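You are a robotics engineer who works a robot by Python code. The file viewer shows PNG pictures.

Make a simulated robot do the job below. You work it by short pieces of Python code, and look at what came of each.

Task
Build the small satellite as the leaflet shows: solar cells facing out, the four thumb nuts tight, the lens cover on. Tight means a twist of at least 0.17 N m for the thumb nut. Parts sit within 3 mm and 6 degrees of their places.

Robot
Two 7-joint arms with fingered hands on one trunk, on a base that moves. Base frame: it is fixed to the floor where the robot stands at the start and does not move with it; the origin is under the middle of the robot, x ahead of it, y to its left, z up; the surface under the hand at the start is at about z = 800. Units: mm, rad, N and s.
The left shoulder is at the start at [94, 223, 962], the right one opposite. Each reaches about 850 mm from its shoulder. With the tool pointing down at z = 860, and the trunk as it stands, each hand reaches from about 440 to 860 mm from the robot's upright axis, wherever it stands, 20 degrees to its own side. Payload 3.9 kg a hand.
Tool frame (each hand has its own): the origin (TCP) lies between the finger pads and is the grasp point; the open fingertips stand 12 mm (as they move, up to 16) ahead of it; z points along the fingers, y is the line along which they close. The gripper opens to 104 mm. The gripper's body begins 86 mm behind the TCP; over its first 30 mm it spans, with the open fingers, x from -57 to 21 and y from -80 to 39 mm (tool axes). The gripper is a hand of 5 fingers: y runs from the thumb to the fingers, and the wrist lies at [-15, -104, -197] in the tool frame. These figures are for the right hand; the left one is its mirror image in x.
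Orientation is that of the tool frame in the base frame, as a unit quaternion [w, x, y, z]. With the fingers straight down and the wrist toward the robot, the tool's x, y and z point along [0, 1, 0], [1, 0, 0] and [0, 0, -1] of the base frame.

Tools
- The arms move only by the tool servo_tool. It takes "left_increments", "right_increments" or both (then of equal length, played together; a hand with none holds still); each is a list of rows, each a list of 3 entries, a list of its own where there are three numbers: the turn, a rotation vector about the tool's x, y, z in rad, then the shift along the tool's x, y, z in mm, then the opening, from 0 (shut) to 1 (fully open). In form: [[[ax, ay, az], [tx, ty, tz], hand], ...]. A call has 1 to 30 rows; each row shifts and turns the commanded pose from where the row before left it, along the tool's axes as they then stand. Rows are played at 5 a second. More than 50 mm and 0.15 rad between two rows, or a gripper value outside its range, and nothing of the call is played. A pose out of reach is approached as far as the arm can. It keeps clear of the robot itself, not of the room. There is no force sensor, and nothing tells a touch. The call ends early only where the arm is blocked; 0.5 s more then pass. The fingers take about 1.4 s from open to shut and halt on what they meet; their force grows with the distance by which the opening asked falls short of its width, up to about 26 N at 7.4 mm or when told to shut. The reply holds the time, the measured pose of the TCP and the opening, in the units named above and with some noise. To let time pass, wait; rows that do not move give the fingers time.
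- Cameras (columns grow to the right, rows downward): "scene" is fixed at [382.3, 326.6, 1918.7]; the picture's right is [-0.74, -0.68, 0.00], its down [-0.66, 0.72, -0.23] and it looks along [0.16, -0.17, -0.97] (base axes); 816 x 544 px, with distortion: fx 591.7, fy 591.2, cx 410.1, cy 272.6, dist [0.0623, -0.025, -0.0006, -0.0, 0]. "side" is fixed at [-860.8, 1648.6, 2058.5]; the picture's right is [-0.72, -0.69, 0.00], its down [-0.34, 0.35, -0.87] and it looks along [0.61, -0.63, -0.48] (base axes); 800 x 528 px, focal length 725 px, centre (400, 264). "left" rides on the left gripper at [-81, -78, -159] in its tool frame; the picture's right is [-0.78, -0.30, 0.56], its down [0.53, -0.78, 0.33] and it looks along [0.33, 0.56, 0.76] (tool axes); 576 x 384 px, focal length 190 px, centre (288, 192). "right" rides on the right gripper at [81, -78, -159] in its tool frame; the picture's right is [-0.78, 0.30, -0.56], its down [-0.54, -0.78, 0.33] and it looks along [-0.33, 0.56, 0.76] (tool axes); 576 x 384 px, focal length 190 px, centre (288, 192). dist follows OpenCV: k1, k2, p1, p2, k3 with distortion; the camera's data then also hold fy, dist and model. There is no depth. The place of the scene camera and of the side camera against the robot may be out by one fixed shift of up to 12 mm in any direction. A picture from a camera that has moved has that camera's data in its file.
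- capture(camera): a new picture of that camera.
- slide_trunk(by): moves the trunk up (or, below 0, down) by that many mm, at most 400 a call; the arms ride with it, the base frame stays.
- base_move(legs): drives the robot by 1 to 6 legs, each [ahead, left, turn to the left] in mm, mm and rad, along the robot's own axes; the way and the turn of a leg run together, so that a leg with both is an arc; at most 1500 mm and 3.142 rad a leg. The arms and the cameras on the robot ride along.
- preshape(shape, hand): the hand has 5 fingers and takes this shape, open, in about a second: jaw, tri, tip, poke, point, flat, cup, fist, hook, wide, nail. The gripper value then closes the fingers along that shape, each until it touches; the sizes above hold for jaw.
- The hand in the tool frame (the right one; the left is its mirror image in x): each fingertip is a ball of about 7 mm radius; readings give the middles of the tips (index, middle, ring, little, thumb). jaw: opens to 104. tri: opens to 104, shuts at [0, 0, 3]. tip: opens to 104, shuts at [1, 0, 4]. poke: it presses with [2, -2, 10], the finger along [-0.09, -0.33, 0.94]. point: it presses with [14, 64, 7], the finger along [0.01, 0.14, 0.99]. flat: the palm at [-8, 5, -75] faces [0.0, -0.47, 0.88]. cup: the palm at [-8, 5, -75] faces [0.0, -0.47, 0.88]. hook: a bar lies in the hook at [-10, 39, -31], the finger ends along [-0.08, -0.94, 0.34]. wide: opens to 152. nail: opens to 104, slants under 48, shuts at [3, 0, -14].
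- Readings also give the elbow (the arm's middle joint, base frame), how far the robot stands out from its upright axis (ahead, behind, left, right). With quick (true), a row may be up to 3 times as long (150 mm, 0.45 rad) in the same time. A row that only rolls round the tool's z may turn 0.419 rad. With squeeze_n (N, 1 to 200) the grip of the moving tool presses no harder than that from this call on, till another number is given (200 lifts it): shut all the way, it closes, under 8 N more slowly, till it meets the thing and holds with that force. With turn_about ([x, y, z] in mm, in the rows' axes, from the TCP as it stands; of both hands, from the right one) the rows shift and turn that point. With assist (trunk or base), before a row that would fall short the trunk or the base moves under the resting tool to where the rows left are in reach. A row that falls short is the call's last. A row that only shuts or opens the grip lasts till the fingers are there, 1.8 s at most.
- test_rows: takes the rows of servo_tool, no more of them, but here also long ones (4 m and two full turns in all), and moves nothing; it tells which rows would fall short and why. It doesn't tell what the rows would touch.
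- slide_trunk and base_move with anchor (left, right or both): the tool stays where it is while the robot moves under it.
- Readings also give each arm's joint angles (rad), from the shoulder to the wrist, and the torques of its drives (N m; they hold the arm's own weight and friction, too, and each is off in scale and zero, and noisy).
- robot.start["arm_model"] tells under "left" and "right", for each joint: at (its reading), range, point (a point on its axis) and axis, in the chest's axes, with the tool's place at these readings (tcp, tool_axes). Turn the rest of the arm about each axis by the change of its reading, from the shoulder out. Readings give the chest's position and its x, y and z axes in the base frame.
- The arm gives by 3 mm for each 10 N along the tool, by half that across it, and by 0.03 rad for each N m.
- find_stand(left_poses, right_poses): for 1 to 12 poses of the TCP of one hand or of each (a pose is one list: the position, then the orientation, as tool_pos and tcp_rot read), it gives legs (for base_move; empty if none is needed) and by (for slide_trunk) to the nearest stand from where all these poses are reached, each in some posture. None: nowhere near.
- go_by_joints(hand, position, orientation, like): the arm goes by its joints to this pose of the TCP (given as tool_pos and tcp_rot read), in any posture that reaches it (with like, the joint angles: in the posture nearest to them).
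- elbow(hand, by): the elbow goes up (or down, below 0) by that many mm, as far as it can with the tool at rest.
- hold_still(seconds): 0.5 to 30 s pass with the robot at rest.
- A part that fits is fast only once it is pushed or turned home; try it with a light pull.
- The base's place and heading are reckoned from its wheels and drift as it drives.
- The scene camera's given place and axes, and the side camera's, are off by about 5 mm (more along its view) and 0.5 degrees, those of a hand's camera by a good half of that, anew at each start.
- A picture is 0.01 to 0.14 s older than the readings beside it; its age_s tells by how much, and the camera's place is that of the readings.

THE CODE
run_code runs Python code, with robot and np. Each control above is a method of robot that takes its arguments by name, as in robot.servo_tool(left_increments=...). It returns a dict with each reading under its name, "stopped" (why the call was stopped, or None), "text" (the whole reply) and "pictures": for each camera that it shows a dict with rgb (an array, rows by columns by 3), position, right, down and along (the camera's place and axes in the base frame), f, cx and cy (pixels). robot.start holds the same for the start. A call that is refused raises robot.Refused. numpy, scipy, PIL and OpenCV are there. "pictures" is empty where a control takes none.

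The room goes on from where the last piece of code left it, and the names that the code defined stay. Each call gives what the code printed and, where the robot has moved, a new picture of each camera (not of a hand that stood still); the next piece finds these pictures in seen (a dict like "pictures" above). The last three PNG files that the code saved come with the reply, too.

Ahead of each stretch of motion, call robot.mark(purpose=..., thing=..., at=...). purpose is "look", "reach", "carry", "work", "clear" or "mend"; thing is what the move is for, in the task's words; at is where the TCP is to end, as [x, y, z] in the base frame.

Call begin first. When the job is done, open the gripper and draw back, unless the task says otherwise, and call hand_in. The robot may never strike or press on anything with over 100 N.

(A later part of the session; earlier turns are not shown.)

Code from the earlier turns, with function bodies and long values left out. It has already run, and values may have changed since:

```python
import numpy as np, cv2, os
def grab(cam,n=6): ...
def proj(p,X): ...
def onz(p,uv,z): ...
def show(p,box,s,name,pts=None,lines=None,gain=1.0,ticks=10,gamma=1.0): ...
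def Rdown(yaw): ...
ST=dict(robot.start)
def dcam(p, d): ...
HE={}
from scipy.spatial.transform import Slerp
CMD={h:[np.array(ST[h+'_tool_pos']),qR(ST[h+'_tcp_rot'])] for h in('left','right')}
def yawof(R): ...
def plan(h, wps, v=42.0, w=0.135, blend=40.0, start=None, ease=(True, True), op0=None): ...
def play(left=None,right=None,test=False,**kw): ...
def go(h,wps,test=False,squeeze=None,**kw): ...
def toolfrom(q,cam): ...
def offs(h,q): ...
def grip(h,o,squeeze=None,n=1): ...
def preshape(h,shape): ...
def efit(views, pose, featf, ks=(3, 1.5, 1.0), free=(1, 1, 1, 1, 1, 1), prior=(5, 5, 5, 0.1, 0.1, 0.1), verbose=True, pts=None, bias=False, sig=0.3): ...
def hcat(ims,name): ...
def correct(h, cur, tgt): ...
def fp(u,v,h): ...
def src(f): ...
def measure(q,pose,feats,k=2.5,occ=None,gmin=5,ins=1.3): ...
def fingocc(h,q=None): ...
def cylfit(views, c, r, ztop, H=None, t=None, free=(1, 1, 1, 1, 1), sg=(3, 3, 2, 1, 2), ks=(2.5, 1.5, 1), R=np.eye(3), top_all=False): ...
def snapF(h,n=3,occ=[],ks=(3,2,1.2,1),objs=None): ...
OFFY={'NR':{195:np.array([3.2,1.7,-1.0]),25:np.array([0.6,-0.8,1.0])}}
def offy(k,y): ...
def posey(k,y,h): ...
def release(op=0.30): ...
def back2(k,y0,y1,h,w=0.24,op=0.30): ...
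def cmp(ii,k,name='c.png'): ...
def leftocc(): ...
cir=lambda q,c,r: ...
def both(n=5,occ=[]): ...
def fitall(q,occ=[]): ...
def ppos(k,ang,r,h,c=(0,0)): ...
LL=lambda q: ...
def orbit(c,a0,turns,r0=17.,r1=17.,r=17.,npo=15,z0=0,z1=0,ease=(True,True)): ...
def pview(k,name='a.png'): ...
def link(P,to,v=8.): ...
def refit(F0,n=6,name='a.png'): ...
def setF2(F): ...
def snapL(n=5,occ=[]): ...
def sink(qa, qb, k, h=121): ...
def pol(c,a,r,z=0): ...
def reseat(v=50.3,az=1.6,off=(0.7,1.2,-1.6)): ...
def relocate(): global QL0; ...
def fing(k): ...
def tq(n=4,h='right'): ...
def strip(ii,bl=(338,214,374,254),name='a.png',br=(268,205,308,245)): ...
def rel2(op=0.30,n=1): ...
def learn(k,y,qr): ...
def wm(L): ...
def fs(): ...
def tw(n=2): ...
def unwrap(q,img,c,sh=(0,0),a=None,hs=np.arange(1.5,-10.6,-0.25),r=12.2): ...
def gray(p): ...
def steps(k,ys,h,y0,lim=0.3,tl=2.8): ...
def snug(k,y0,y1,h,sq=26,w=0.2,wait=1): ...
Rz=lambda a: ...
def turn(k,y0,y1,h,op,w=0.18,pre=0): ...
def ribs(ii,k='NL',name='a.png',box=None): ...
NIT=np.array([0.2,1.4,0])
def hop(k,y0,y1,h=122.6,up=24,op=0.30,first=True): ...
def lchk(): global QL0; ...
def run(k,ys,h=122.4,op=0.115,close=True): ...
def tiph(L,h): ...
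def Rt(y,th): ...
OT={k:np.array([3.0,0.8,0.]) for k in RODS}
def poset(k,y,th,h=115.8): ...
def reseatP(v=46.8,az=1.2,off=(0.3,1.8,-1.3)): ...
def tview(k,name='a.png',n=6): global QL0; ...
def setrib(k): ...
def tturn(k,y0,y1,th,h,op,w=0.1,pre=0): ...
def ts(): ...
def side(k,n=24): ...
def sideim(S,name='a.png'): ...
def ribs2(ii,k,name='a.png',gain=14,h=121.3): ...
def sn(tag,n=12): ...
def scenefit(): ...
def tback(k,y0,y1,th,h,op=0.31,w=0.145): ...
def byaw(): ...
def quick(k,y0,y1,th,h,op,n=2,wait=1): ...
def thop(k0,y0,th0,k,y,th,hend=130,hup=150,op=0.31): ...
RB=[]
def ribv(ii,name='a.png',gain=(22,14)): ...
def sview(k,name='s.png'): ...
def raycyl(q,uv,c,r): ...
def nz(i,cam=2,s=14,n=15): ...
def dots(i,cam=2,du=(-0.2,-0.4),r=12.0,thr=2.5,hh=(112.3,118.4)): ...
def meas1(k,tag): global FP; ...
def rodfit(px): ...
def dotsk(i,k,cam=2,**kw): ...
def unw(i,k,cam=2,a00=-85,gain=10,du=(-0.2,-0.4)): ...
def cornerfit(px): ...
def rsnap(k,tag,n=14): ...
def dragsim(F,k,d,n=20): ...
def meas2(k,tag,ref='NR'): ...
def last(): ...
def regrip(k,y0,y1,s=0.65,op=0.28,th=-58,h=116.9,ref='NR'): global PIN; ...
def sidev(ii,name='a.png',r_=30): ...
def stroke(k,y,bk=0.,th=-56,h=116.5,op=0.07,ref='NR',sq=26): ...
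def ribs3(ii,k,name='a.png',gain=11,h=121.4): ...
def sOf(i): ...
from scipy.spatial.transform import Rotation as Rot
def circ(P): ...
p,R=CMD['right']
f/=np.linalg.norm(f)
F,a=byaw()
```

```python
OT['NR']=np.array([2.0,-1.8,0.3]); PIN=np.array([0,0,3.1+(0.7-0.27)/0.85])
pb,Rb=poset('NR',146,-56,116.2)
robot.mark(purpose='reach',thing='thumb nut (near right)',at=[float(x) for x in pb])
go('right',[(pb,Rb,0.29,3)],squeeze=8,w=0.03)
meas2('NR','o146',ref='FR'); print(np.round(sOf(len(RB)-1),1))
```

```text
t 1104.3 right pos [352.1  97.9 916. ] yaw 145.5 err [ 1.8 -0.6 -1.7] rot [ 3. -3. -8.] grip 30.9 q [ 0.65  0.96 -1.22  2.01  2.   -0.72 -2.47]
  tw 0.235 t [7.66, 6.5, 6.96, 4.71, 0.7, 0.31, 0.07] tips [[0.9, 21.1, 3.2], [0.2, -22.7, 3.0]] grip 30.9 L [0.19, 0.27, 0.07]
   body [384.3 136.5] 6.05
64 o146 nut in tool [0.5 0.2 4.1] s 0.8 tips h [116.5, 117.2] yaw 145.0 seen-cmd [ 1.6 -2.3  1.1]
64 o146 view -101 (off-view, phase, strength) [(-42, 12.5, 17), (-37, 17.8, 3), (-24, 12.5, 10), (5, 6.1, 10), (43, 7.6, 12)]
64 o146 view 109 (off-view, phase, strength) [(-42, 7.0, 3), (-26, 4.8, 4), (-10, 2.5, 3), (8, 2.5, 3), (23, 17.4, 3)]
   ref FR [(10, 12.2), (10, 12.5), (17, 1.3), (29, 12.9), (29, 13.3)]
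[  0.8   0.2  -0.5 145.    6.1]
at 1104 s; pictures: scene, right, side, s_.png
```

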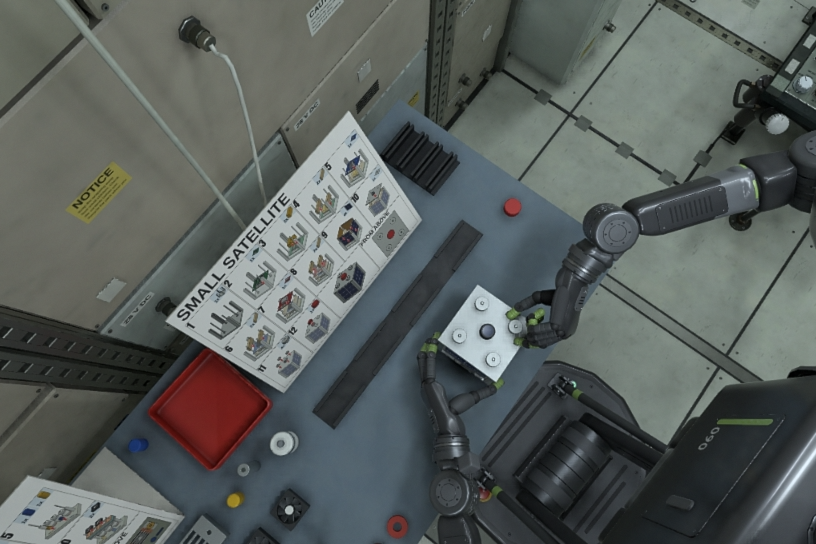

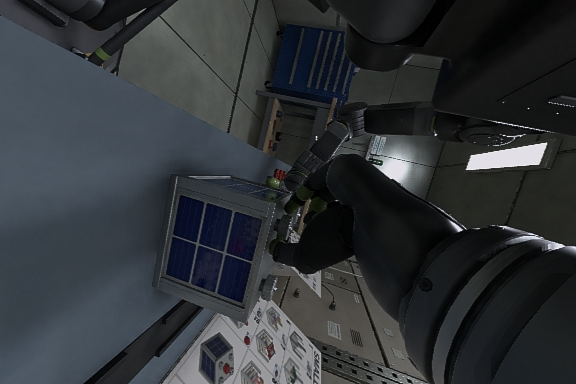

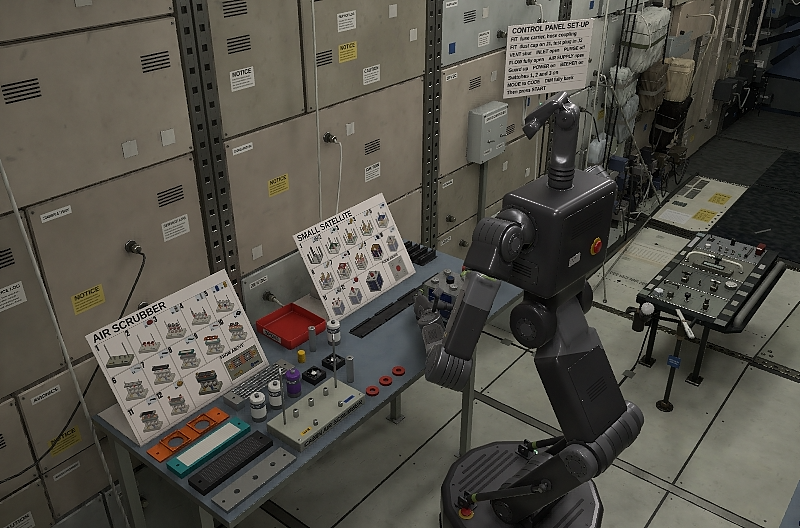

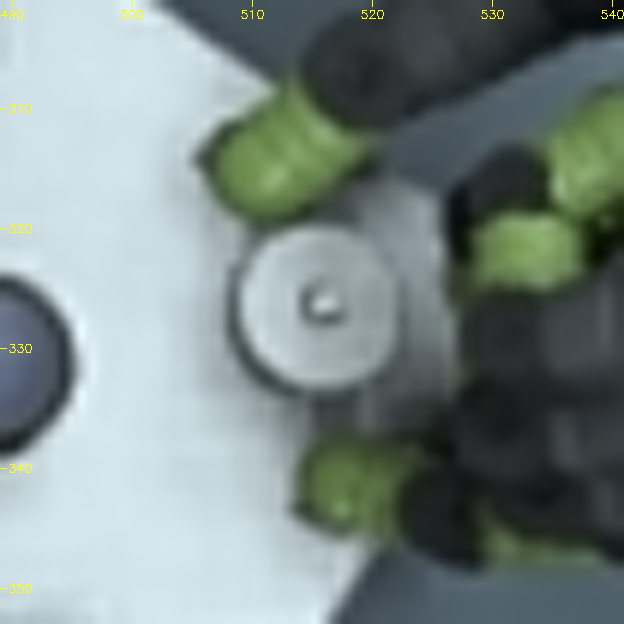

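```python
robot.mark(purpose='work',thing='thumb nut (near right)',at=[float(x) for x in poset('NR',112,-56,116.0)[0]])
p,R=CMD['right']; play(right=[(p,R,0.07)],squeeze_n=8); meas2('NR','c8',ref='FR'); print(np.round(sOf(len(RB)-1),1))
s0=last()
if abs(s0)<2.5:
    stroke('NR',135,bk=float(np.clip(0.6-0.5*s0,-0.8,1.5)),h=115.7,sq=14,ref='FR'); print(np.round(sOf(len(RB)-1),1))
```

```text
t 1105.4 right pos [353.   98.  916.9] yaw 145.4 err [ 2.7 -0.5 -0.8] rot [  4.  -4. -10.] grip 18.1 q [ 0.65  0.96 -1.21  2.01  2.   -0.72 -2.47]
  tw 0.234 t [6.6, 4.77, 5.17, 4.64, 0.69, 0.03, 0.12] tips [[2.0, 12.7, 2.7], [1.8, -15.1, 1.7]] grip 18.1 L [0.23, 0.07, 0.13]
   body [384.3 136.7] 5.98
65 c8 nut in tool [0.5 1.5 4.2] s 0.9 tips h [115.8, 116.6] yaw 144.9 seen-cmd [ 2.6 -3.   1.1]
65 c8 view -101 (off-view, phase, strength) [(6, 7.2, 3), (33, 15.9, 5), (36, 1.2, 4)]
65 c8 view 109 (off-view, phase, strength) []
   ref FR [(-37, 1.8), (11, 13.3), (18, 2.2), (30, 14.3)]
[  0.9   1.5  -0.6 144.9   6. ]
t 1106.3 right pos [350.9  96.8 916.2] yaw 134.4 err [ 1.1 -2.  -1. ] rot [ -3.  -7. -10.] grip 14.0 q [ 0.66  1.02 -1.31  2.13  1.78 -0.46 -2.21]
  tw 0.177 t [6.56, 5.21, 5.89, 6.05, 0.64, 0.24, 0.05] tips [[0.2, 11.5, 2.5], [-0.2, -15.0, 2.5]] grip 14.0 L [0.18, 0.0, 0.08]
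   body [384.8 137.8] 6.06
66 135 nut in tool [-1.1  0.5  4.9] s 2.4 tips h [116.6, 117.1] yaw 134.1 seen-cmd [ 1.3 -2.3  0.8]
66 135 view -112 (off-view, phase, strength) [(20, 10.2, 6)]
66 135 view 109 (off-view, phase, strength) [(-40, 8.2, 3), (42, 0.3, 4)]
   ref FR [(5, 16.0), (23, 16.2), (23, 16.6)]
[  2.4   0.5   0.3 134.1   6.1]
at 1106 s; pictures: scene, right, side, s_.png
```

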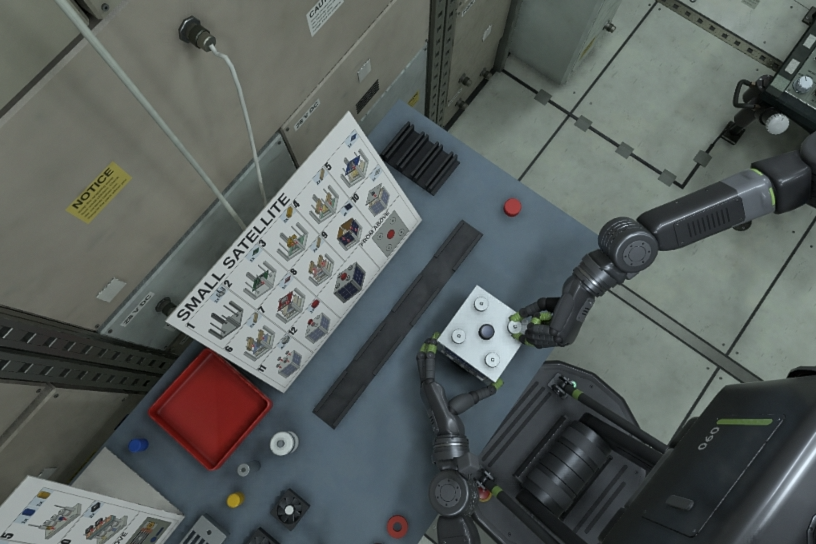

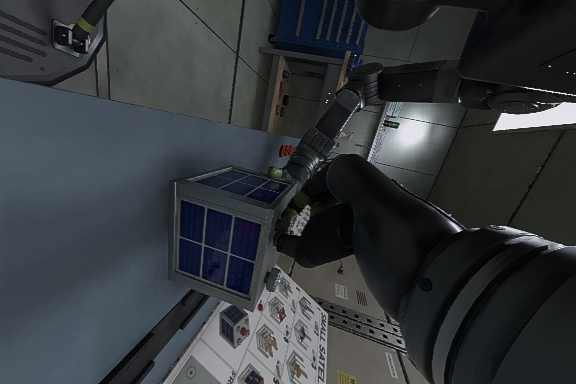

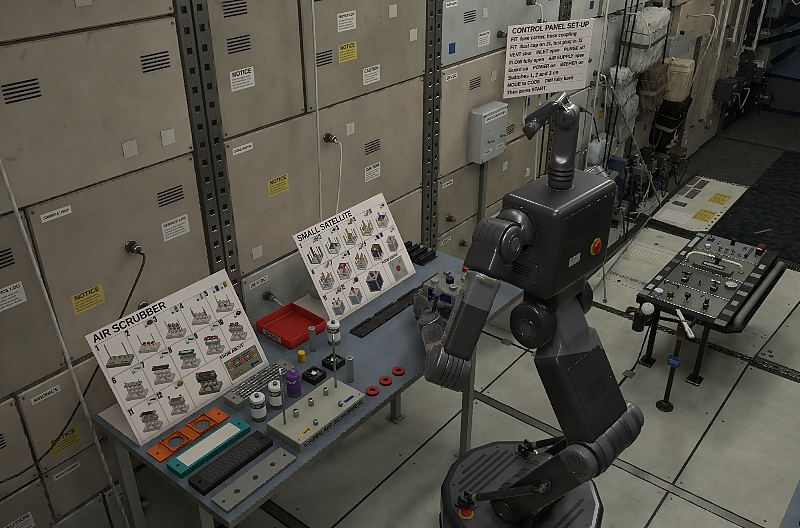

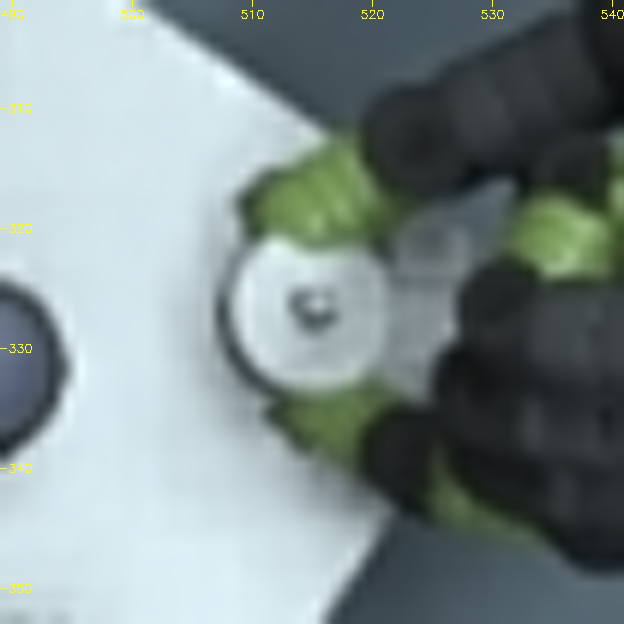

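```python
stroke('NR',124,bk=-1.2,h=115.7,sq=17,ref='FR'); print(np.round(sOf(len(RB)-1),1)); dots(len(RB)-1,thr=1.5); dots(len(RB)-2,thr=1.5)
```

```text
t 1107.2 right pos [350.   99.3 917.1] yaw 123.9 err [-0.5 -0.7 -0.1] rot [ 1. -2. -2.] grip 11.7 q [ 0.6   1.02 -1.33  2.22  1.18 -0.31 -1.59]
  tw 0.100 t [7.16, 6.56, 7.56, 4.71, -0.09, 1.17, -0.11] tips [[2.0, 11.5, 3.2], [-3.2, -21.8, 3.8]] grip 11.7 L [0.21, -0.69, 0.06]
   body [385.5 138.3] 6.11
67 124 nut in tool [-1.1 -2.   6.3] s 3.6 tips h [115.5, 119.4] yaw 123.4 seen-cmd [-1.7 -0.9  1.5]
67 124 view -124 (off-view, phase, strength) [(-42, 8.3, 4), (-11, 2.9, 3), (35, 13.3, 5)]
67 124 view 109 (off-view, phase, strength) [(-30, 0.3, 6), (-27, 4.1, 6), (-15, 15.9, 3), (11, 5.9, 5)]
   ref FR [(-43, 13.4), (-43, 13.4), (-32, 6.0), (7, 8.7), (13, 15.0), (25, 8.7), (25, 8.9)]
[  3.6  -2.   -0.5 123.4   6.1]
67 124 view -124 (off-view, phase, strength) [(-42, 8.3, 4), (-12, 2.4, 2), (-11, 2.9, 3), (7, 3.7, 2), (35, 13.3, 5)]
66 135 view -112 (off-view, phase, strength) [(-36, 7.5, 2), (-20, 5.9, 2), (4, 11.6, 2), (20, 10.2, 6), (25, 14.6, 2), (30, 1.9, 2)]
at 1107 s; pictures: scene, right, side, s_.png
```

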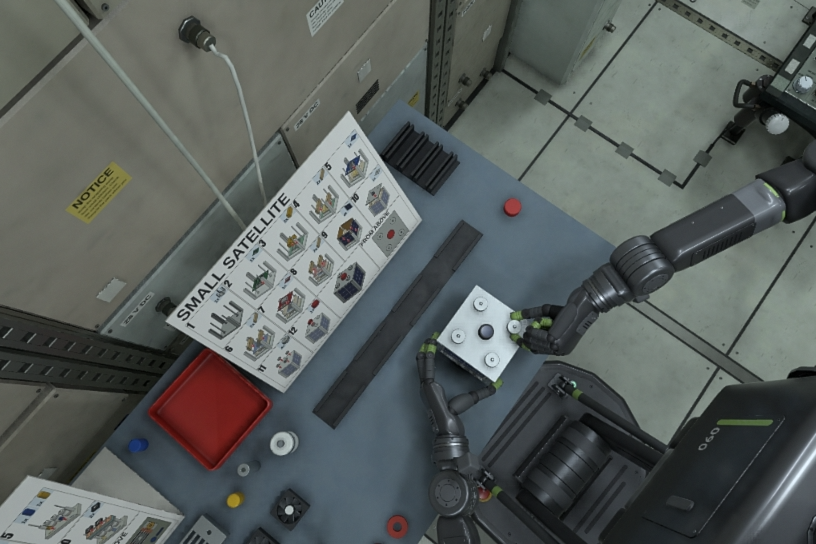

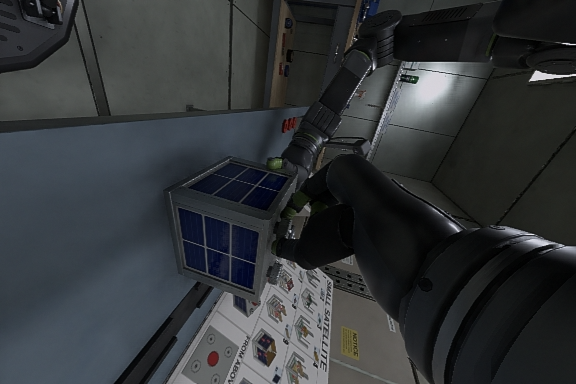

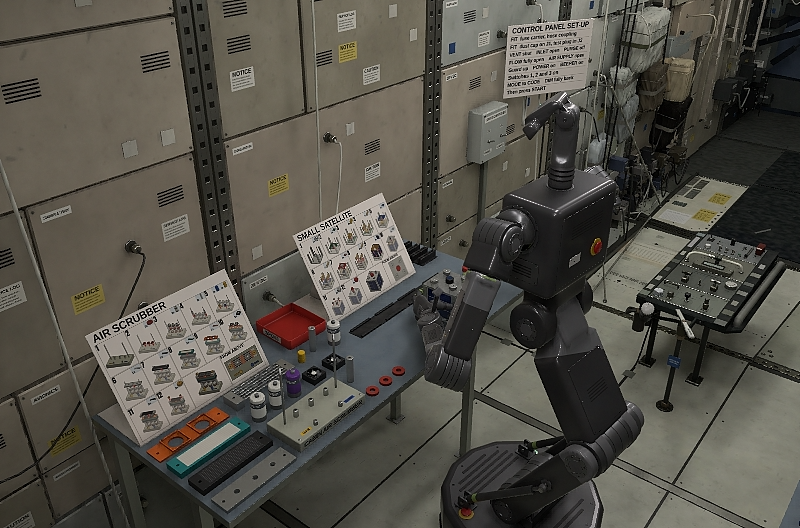

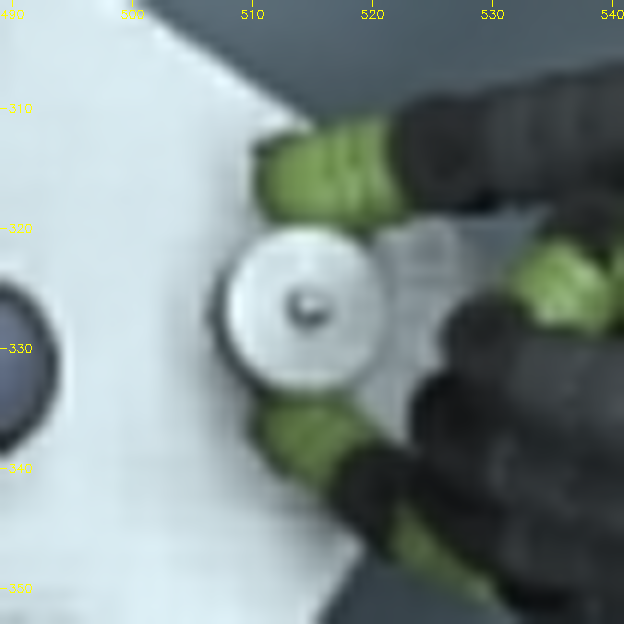

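```python
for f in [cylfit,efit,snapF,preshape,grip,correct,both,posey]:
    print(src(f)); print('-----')
qs=dcam(grab('scene',10),HE['S']); qd=grab('side',10)
u=proj(qs,np.array([[505,-105,812.]]))[0]; print(u)
a=show(qs,np.r_[u-22,u+22].astype(int),16,None); 
u2=proj(qs,fp(0,0,120)[None])[0]; b=show(qs,np.r_[u2-22,u2+22].astype(int),16,None)
hcat([a,b],'a.png')
```

```text
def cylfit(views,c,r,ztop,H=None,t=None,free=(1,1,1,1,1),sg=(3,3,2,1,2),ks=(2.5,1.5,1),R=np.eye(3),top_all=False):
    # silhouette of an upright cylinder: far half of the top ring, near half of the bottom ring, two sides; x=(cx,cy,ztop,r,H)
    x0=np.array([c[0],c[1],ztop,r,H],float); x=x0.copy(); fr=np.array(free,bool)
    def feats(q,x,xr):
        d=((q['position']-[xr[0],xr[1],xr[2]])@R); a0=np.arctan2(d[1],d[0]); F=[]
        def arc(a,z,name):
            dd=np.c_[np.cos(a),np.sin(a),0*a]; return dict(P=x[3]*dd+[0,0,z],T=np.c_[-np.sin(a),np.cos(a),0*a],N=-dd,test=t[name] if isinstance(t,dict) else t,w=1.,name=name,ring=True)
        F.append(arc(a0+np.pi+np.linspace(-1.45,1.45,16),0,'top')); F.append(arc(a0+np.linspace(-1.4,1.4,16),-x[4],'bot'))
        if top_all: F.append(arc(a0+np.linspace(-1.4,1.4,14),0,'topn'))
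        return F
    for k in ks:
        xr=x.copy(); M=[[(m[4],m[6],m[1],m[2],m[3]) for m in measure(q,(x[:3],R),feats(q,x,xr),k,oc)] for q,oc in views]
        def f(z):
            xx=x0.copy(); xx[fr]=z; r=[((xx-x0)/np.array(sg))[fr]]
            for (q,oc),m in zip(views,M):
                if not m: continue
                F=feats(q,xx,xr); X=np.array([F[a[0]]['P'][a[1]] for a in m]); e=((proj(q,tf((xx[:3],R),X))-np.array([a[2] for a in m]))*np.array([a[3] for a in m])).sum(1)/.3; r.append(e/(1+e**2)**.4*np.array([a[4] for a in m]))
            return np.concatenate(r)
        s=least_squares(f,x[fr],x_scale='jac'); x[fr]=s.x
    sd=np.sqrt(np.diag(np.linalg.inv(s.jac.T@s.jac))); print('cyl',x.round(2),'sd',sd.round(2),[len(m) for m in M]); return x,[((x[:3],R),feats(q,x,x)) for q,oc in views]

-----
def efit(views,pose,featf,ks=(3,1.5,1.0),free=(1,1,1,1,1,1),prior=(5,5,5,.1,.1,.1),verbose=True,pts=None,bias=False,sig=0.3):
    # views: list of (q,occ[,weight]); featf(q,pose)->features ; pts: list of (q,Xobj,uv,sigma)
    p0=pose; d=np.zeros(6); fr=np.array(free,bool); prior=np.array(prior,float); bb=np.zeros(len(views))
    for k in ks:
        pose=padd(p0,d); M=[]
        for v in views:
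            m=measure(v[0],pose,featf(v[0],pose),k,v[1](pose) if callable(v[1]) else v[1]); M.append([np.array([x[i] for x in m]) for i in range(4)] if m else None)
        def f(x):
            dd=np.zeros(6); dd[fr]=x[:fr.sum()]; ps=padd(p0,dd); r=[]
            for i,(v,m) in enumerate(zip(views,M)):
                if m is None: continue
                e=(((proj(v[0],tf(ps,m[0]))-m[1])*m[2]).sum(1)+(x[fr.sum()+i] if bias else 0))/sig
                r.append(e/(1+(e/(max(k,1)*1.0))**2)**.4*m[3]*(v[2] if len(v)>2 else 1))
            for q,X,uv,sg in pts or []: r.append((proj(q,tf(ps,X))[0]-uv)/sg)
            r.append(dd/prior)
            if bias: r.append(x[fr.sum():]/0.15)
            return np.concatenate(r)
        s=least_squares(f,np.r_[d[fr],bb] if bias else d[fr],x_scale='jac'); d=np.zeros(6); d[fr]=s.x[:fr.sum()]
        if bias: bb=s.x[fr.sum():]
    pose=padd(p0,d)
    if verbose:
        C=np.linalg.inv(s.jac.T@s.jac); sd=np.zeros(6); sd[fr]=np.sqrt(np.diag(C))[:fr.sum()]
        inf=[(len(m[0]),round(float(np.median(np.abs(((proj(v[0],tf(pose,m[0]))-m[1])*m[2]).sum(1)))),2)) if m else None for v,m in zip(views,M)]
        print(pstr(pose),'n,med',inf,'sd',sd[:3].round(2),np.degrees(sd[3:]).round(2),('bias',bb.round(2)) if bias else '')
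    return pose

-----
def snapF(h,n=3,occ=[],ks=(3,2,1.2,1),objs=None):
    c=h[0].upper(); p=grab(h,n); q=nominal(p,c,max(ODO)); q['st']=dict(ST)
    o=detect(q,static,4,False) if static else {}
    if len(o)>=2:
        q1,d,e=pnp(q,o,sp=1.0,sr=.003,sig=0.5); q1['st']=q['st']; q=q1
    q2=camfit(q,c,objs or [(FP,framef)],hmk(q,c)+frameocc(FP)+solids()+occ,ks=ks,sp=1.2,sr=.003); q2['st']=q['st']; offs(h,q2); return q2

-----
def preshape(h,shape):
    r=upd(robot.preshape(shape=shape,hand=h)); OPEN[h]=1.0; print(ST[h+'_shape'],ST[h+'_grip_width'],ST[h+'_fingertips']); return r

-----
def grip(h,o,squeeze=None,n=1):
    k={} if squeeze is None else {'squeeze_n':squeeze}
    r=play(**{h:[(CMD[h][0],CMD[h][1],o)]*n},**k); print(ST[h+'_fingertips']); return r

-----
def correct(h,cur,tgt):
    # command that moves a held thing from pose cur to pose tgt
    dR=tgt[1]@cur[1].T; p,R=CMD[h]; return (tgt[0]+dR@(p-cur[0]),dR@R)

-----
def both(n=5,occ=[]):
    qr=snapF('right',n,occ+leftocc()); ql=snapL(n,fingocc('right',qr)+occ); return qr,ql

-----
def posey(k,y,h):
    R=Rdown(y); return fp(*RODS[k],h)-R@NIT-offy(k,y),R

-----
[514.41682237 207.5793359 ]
at 1107 s; pictures: a.png
```

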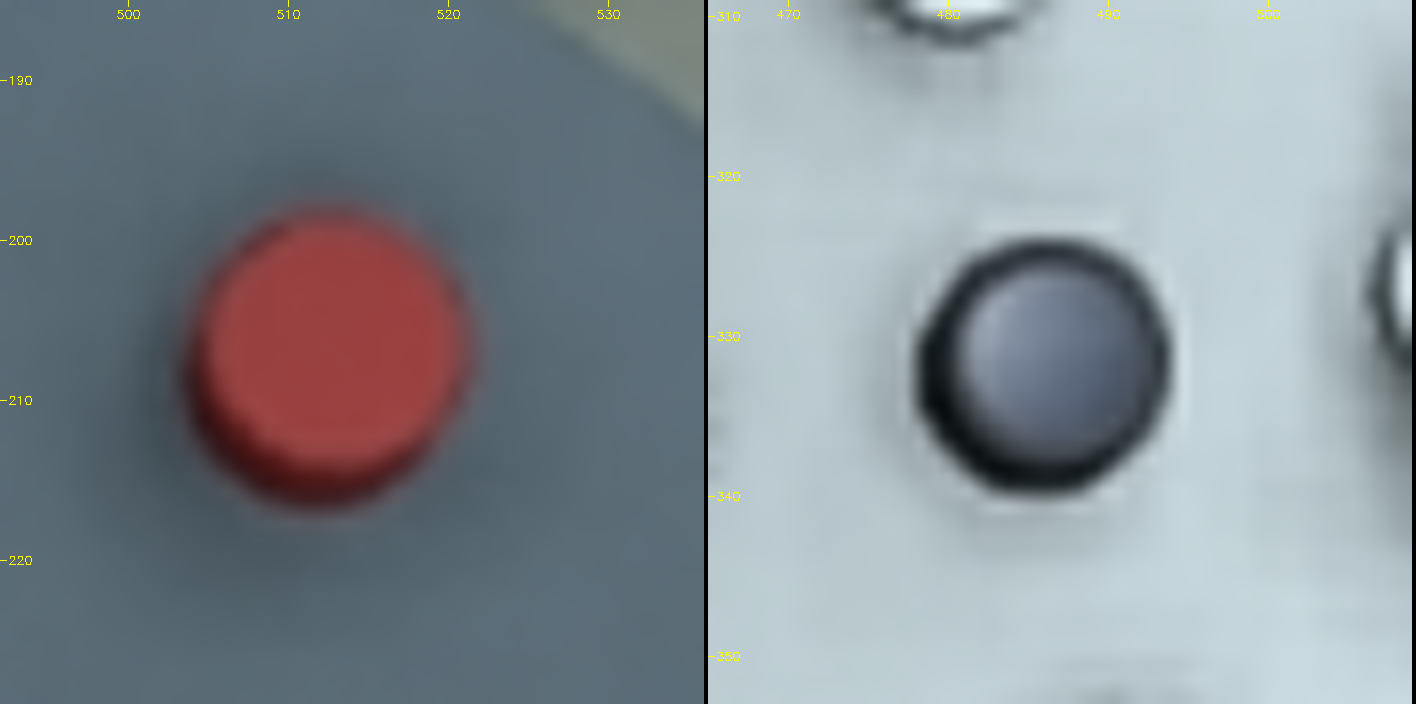

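```python
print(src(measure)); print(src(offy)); print(NIT); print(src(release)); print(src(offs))
c=np.array(onz(qs,np.array([[513.2,206.3]]),799.8+14)).reshape(-1); print(c)
xc,ff=cylfit([(qs,[])],c,15.5,813.8,H=14,t=None,free=(1,1,0,1,1))
F,a=byaw(); F=(F[0]+[0.08,0.2,0],F[1]); cl=F[0]+[0,0,120]
xl,fl=cylfit([(qs,[])],cl,13,919.8,H=14,t=None,free=(1,1,0,1,0)); print('lens in body',((xl[:3]-F[0])@F[1]).round(2))
```

```text
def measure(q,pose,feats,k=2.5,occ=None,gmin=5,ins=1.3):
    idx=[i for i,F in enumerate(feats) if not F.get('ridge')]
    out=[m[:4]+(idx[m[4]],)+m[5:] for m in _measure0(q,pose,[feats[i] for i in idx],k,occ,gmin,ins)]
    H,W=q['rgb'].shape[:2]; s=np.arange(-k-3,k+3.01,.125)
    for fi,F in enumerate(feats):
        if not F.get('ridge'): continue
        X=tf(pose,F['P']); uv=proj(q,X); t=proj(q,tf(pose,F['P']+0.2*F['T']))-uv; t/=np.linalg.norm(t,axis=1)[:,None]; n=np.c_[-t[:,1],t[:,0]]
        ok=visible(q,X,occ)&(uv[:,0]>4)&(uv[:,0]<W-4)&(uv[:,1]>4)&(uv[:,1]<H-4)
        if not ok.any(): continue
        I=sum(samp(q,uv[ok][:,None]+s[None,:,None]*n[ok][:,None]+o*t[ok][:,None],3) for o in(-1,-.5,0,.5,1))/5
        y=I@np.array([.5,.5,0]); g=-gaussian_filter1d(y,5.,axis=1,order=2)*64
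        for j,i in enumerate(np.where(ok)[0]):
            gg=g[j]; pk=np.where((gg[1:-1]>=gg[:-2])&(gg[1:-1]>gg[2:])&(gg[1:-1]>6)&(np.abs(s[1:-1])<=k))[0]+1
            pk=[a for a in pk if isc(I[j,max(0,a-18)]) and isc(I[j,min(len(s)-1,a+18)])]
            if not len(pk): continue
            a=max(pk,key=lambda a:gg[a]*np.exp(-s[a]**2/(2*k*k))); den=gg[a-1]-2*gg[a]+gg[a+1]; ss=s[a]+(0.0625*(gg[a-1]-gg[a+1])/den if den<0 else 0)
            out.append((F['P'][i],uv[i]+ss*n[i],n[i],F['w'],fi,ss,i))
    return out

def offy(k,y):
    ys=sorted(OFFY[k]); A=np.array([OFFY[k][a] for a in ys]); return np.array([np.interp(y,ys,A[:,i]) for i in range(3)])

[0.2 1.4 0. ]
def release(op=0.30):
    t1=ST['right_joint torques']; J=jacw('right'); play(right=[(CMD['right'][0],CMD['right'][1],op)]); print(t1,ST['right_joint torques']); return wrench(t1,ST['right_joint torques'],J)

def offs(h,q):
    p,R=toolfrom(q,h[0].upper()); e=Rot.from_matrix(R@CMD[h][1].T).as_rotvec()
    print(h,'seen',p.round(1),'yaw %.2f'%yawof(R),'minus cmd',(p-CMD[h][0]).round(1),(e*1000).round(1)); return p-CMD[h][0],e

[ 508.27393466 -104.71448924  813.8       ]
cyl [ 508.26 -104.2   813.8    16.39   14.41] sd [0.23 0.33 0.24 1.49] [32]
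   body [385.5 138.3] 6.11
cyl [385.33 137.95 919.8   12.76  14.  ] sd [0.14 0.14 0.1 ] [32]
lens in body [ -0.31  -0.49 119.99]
at 1107 s; pictures: none, as the robot has not moved
```

```python
print(OFFY)
CV=np.array([508.3,-104.5,799.8]); YC=98
p,R=CMD['right']; f=R[:,2]*[1,1,0]; f/=np.linalg.norm(f)
Rc=Rdown(YC); ph=CV+[0,0,62]-[3,-1,0]
p1=p-14*f+[0,0,22]; p2=np.array([400,-10,935.])
Rm=Slerp([0,1],Rot.from_matrix([R,Rc]))(0.45).as_matrix()
PC=[(p-1.5*f,R,0.2),(p-3*f,R,0.3)]+plan('right',[(p1,R,0.32,12),(p2,Rm,0.5,30),(ph,Rc,0.8,30)],start=(p-3*f,R),op0=0.3,blend=[12,50],w=0.12)
for q in PC: print(q[0].round(0),round(q[2],2),round(yawof(q[1])),end=' | ')
x=play(right=PC,test=True)
```

```text
{'NR': {100: array([3. , 1. , 0.3]), 10: array([2.6, 0.4, 0. ]), 208: array([4.77040942, 2.07328106, 1.26764624])}, 'FR': {100: array([ 2.8, -0.4,  0.6]), 10: array([2.6, 0.3, 0.3]), 200: array([ 4.01756267,  0.12473697, -0.33103554])}, 'FL': {100: array([3.3, 0.7, 0.3]), 10: array([ 2.8,  0.2, -0.3]), 195: array([ 4.69560172, -0.31648494,  0.01305522])}, 'NL': {208: array([4. , 2.5, 0. ]), 140: array([4.2, 1.2, 0.3]), 0: array([ 3.2,  0. , -0.4]), 88: array([3.27017995, 0.41956242, 0.41870646]), 60: array([ 2.59740018,  1.64636258, -0.40059862])}}
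[349.  99. 917.] 0.2 124 | [348.  98. 917.] 0.3 124 | [347.  97. 921.] 0.3 124 | [343.  95. 930.] 0.31 124 | [344.  84. 939.] 0.33 123 | [358.  59. 938.] 0.38 120 | [373.  35. 937.] 0.42 118 | [388.  11. 934.] 0.46 115 | [405. -11. 928.] 0.51 112 | [424. -30. 918.] 0.57 109 | [443. -48. 905.] 0.62 106 | [462. -65. 892.] 0.68 104 | [481. -82. 879.] 0.73 101 | [499. -98. 866.] 0.78 99 | [ 505. -104.  862.] 0.8 98 | 15 rows; every row is in reach
right fingertips at the last pose, as now bent (base frame): [[502.0, -94.0, 858.0], [512.0, -107.0, 919.0], [530.0, -106.0, 927.0], [544.0, -107.0, 932.0], [511.0, -127.0, 857.0]]
at 1107 s; pictures: scene, side
```

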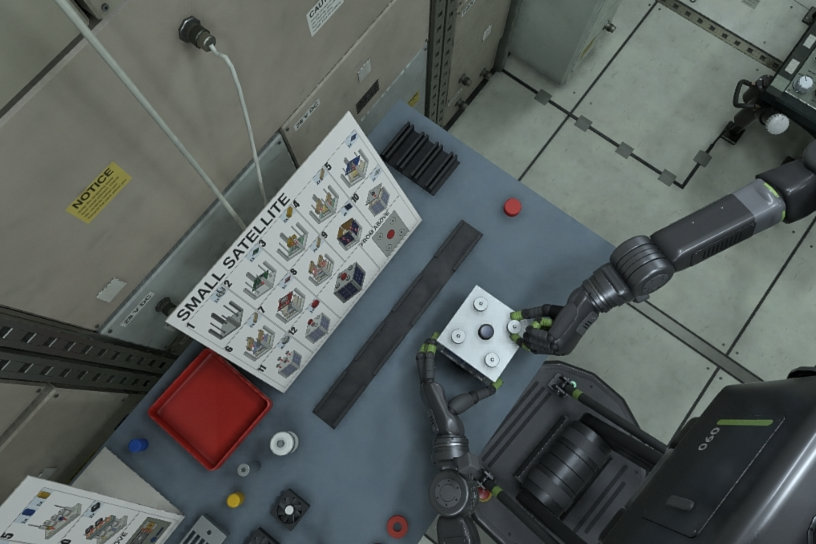

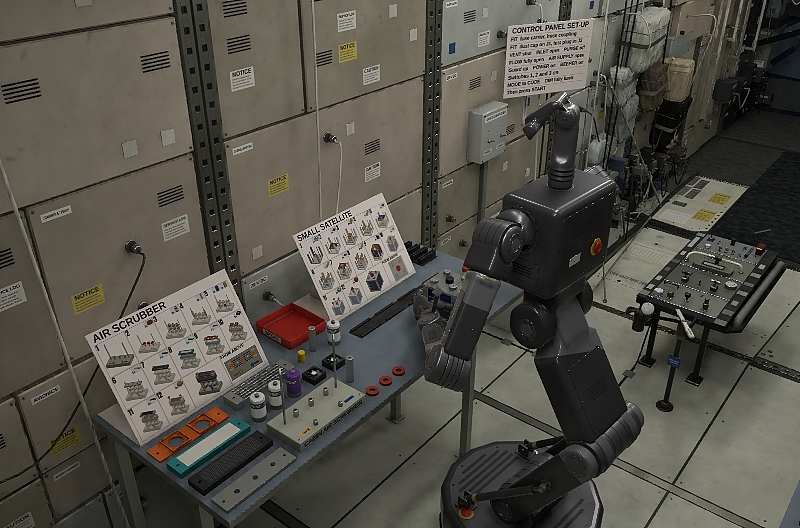

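```python
robot.mark(purpose='clear',thing='thumb nut (near right)',at=[float(x) for x in p1])
play(right=[(p,R,0.3)],squeeze_n=8)
PC=plan('right',[(p1+[0,0,3],R,0.32,12),(p2+[0,0,3],Rm,0.5,30),(ph,Rc,0.8,30)],blend=[12,50],w=0.12)
robot.mark(purpose='reach',thing='lens cover',at=[float(x) for x in CV+[0,0,15]])
play(right=PC,squeeze_n=8)
preshape('right','tri')
F,a=byaw(); setF2((F[0]+[0.08,0.2,0],F[1])); F,a=byaw(); setF2((F[0]+[0.08,0.2,0],F[1])); lchk()
```

```text
t 1108.9 right pos [354.2  98.1 917.1] yaw 123.5 err [ 3.7 -1.9 -0.1] rot [-1. -6. -9.] grip 31.2 q [ 0.6   1.02 -1.32  2.22  1.18 -0.3  -1.59]
t 1112.3 right pos [ 503.1 -105.3  858.6] yaw 97.3 err [-2.2 -1.8 -3.2] rot [  4.   0. -12.] grip 85.9 q [ 0.99  0.82 -1.25  1.23  1.91 -1.23 -1.51]
tri 95.4 [[8.3, 56.7, 2.9], [-9.0, 54.1, 4.1], [-24.9, -7.4, -55.0], [-35.9, -8.1, -61.9], [0.3, -59.5, 2.0]]
   body [385.7 138.1] 6.15
   body [385.8 138. ] 6.14
camfit L edges 131 0.09 holes 0 moved [0.56 1.79 1.25]
left seen [380.7 189.  869.3] yaw 7.03 minus cmd [-0.2  0.8 -1.1] [ 1.  -6.1 -1.9]
left tips [[65.1, 51.2, 76.2], [64.5, 53.4, 58.6], [-66.9, 51.3, 69.5]] 116.5
at 1116 s; pictures: scene, right, side
```

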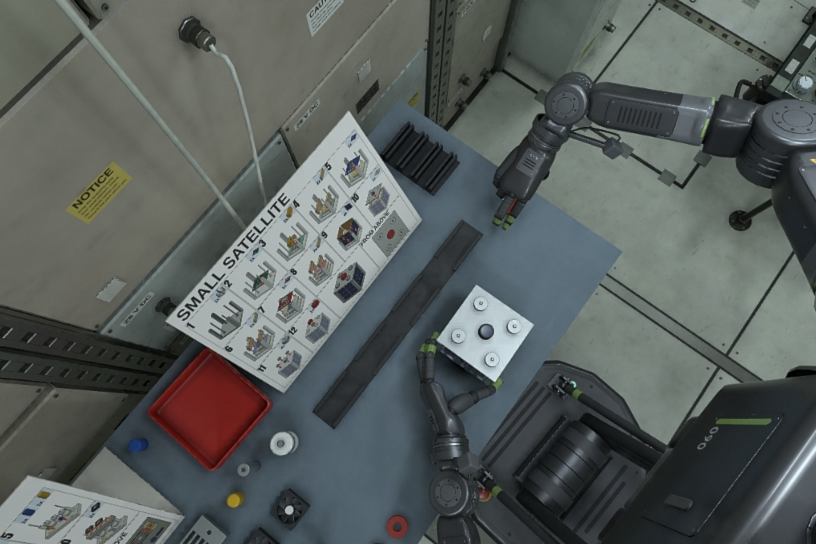

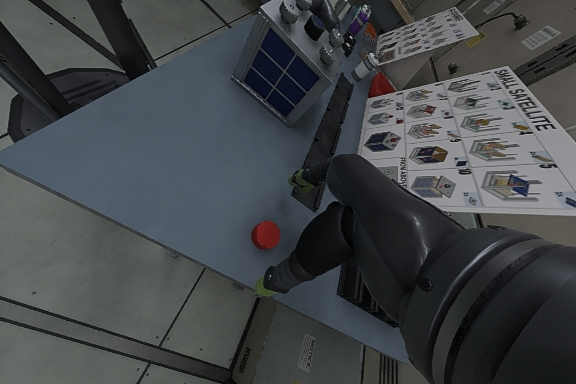

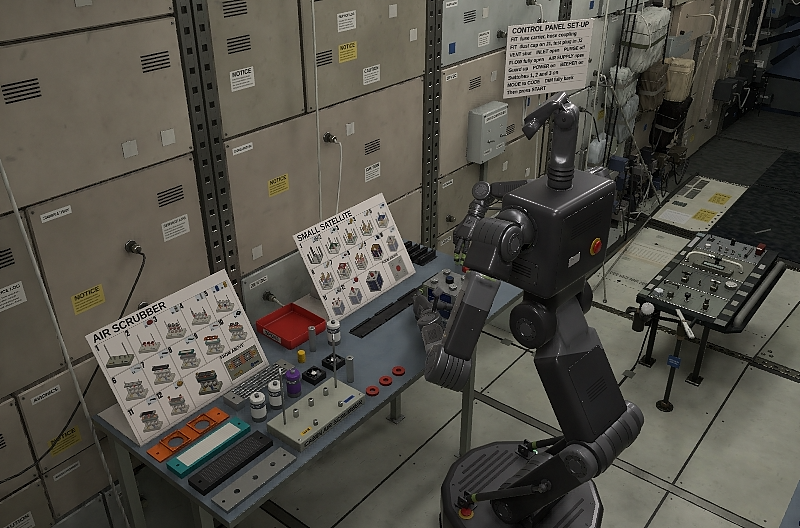

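```python
qr=snapF('right',8,leftocc(),ks=(4,3,2,1.2,1)); p,R=toolfrom(qr,'R')
u=proj(qr,(CV+[0,0,7])[None])[0]
xr,ff=cylfit([(qr,[])],CV,16,813.8,H=14,t=None,free=(1,1,0,1,1),ks=(4,2.5,1.5,1),top_all=True)
xb,ff=cylfit([(qr,[]),(qs,[])],xr[:2],xr[3],813.8,H=14,t=None,free=(1,1,1,1,1),ks=(2.5,1.5,1),top_all=True)
a=np.radians(np.arange(0,361,10)); L=[proj(qr,xr[:3]+np.c_[xr[3]*np.cos(a),xr[3]*np.sin(a),np.full(len(a),z)]) for z in(0,-xr[4])]
hcat([show(qr,np.r_[u-25,u+25].astype(int),14,None,gain=1.6),show(qr,np.r_[u-25,u+25].astype(int),14,None,gain=1.6,lines=L)],'a.png')
print('cover in tool',((xr[:3]-p)@R).round(1))
```

```text
camfit R edges 227 0.14 holes 0 moved [-0.17 -0.56  4.56]
right seen [ 503.7 -106.6  863.1] yaw 97.22 minus cmd [-1.6 -3.1  1.3] [ -2.2  -1.5 -13.6]
cyl [ 508.85 -103.73  813.8    16.47   15.74] sd [0.11 0.12 0.09 0.48] [46]
cyl [ 508.46 -104.19  814.85   16.4    15.61] sd [0.11 0.09 0.25 0.08 0.42] [46, 46]
cover in tool [-5.4  2.3 49.3]
at 1119 s; pictures: a.png
```

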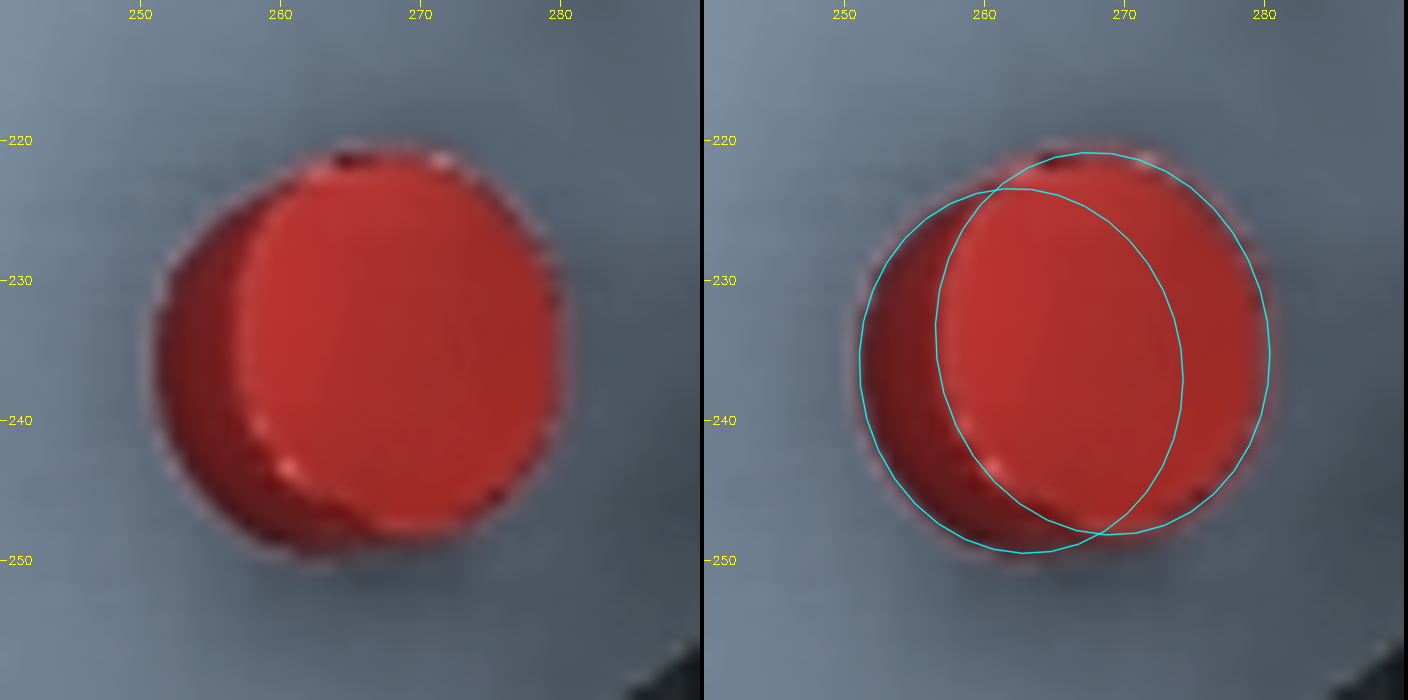

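```python
CV=np.array([508.5,-104.2,799.8]); CH=15.1; CR=16.3
OFFC=np.array([-0.8,-2.3,1.2]); CIT=np.array([0,0.7,0.])
pg=CV+[0,0,17.0]-Rc@CIT-OFFC
go('right',[(pg+[0,0,20],Rc,0.55,9),(pg,Rc,0.48,6)],blend=8,squeeze=6)
qr=snapF('right',8,leftocc(),ks=(4,3,2,1.2,1)); p,R=toolfrom(qr,'R')
xr,ff=cylfit([(qr,fingocc('right',qr))],CV,CR,814.9,H=CH,t=None,free=(1,1,0,1,0),ks=(3,2,1.5,1),top_all=True)
print('cover top in tool',((xr[:3]-p)@R).round(1),ST['right_fingertips'],ST['right_grip_width'])
u=proj(qr,(CV+[0,0,7])[None])[0]; L=[proj(qr,xr[:3]+np.c_[xr[3]*np.cos(a),xr[3]*np.sin(a),np.full(len(a),z)]) for z in(0,-xr[4])]
hcat([show(qr,np.r_[u-40,u+40].astype(int),9,None,gain=2),show(qr,np.r_[u-40,u+40].astype(int),9,None,gain=2,lines=L)],'a.png')
```

```text
t 1124.0 right pos [ 510.4 -105.8  814.4] yaw 97.3 err [ 1.  -3.2 -1.2] rot [  4.  -2. -12.] grip 49.8 q [ 0.95  0.74 -1.27  1.08  1.92 -1.19 -1.62]
camfit R edges 191 0.13 holes 0 moved [-0.35 -2.05  2.79]
right seen [ 508.7 -107.5  817.3] yaw 97.27 minus cmd [-0.7 -4.9  1.7] [  4.9  -0.4 -12.8]
cyl [ 507.95 -105.71  814.9    16.59   15.1 ] sd [0.1  0.1  0.07] [46]
cover top in tool [0.5 1.8 2.4] [[9.5, 32.4, 3.6], [-8.6, 31.3, 3.9], [-24.0, -6.5, -54.8], [-37.0, -8.4, -60.5], [-0.3, -32.9, 2.5]] 49.8
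at 1124 s; pictures: scene, right, side, a.png
```

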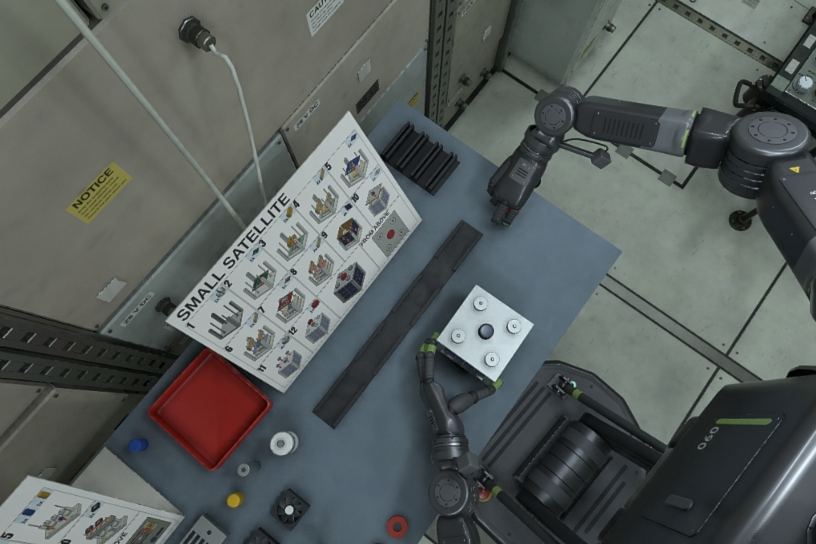

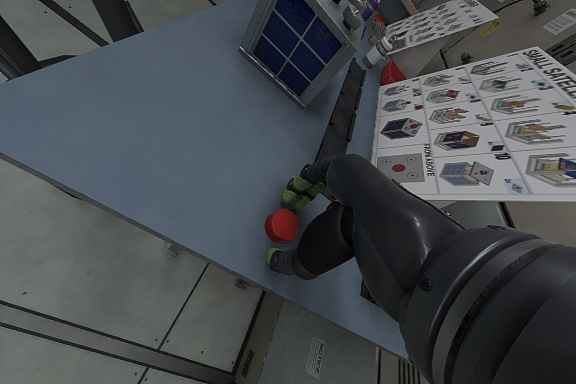

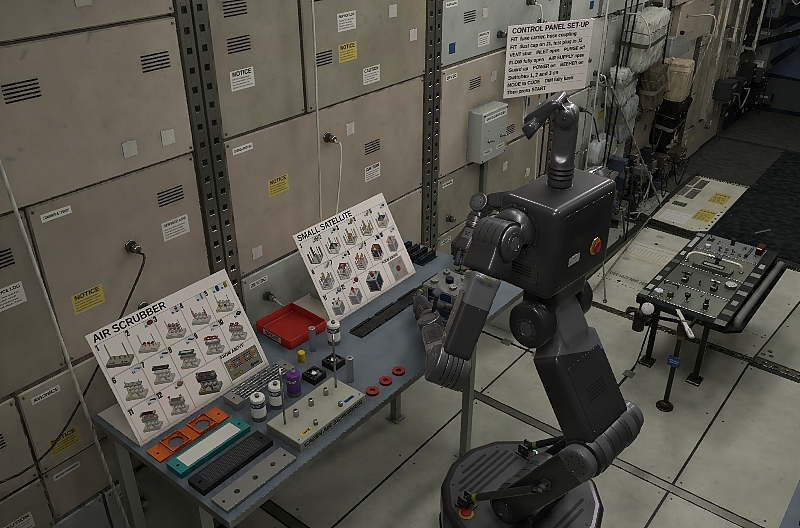

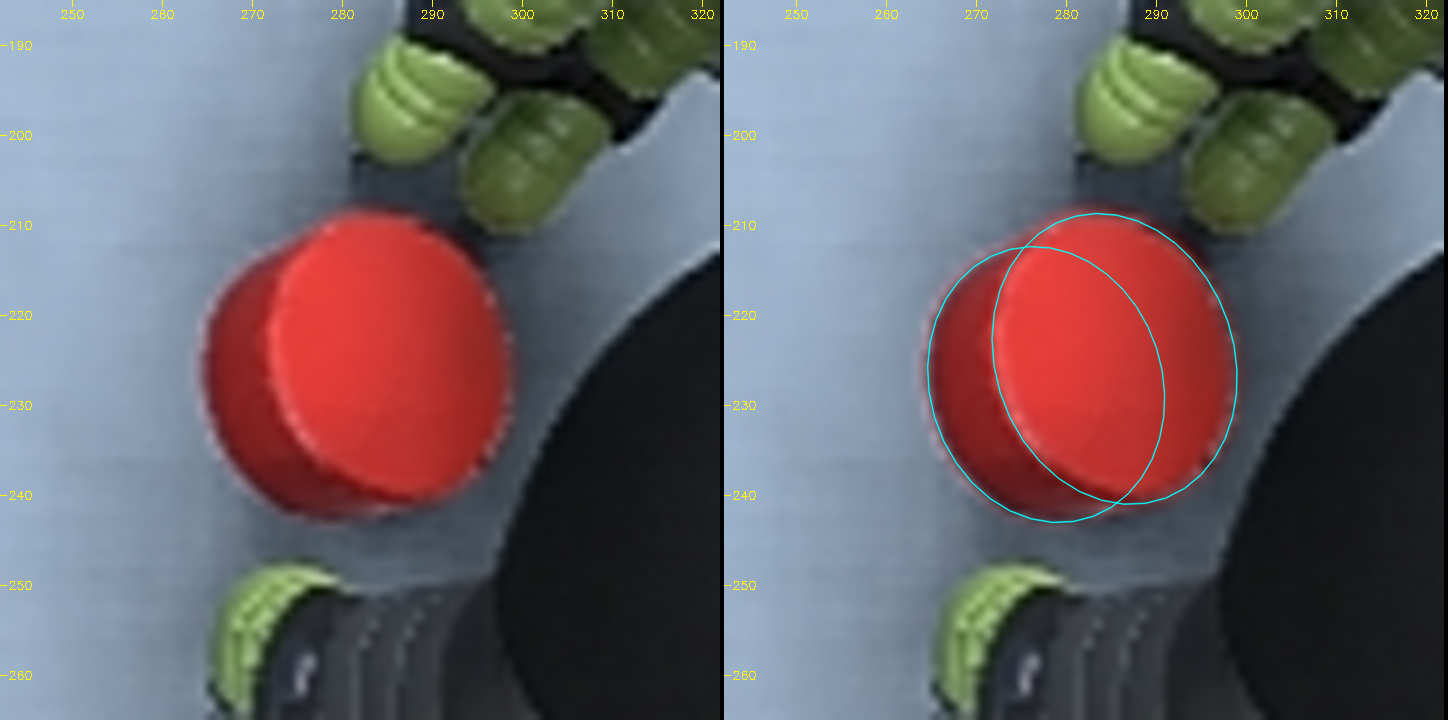

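```python
p0,R0=CMD['right']; pg=p0+R0@[0.3,1.0,1.3]
play(right=[(pg,R0,0.42),(pg,R0,0.23)],squeeze_n=9); print(ST['right_fingertips'],ST['right_grip_width'])
def covfit(c0,free=(1,1,1,0,0),name='a.png',n=8,r=None):
    global qr
    qr=snapF('right',n,leftocc(),ks=(4,3,2,1.2,1)); p,R=toolfrom(qr,'R'); c=p+R@c0
    xr,ff=cylfit([(qr,fingocc('right',qr))],c,r or CR,c[2],H=CH,t=None,free=free,ks=(3,2,1.5,1),top_all=True)
    a=np.radians(np.arange(0,361,10)); u=proj(qr,(xr[:3]-[0,0,7])[None])[0]; L=[proj(qr,xr[:3]+np.c_[xr[3]*np.cos(a),xr[3]*np.sin(a),np.full(len(a),z)]) for z in(0,-xr[4])]
    hcat([show(qr,np.r_[u-40,u+40].astype(int),9,None,gain=2),show(qr,np.r_[u-40,u+40].astype(int),9,None,gain=2,lines=L)],name)
    print('cover top in tool',((xr[:3]-p)@R).round(1)); return xr,p,R
xr,p,R=covfit(np.array([0.3,0.7,1.0]),r=16.4)
```

```text
t 1126.8 right pos [ 509.2 -104.2  814. ] yaw 97.3 err [ 0.2 -2.6 -0.3] rot [  4.  -2. -12.] grip 22.1 q [ 0.95  0.74 -1.27  1.08  1.92 -1.18 -1.62]
[[8.3, 17.0, 4.0], [-10.1, 19.5, 3.8], [-24.7, -7.0, -59.7], [-36.6, -6.6, -65.3], [0.8, -16.8, 3.1]] 22.1
camfit R edges 189 0.17 holes 0 moved [-0.32 -2.08  3.26]
right seen [ 508.8 -105.7  816.4] yaw 97.27 minus cmd [-0.1 -4.1  2.1] [  2.3  -1.7 -12.8]
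cyl [ 509.9  -101.31  815.49   16.4    15.1 ] sd [0.42 0.6  1.07] [16]
cover top in tool [-1.6  4.2  0.9]
at 1127 s; pictures: scene, right, side, a.png
```

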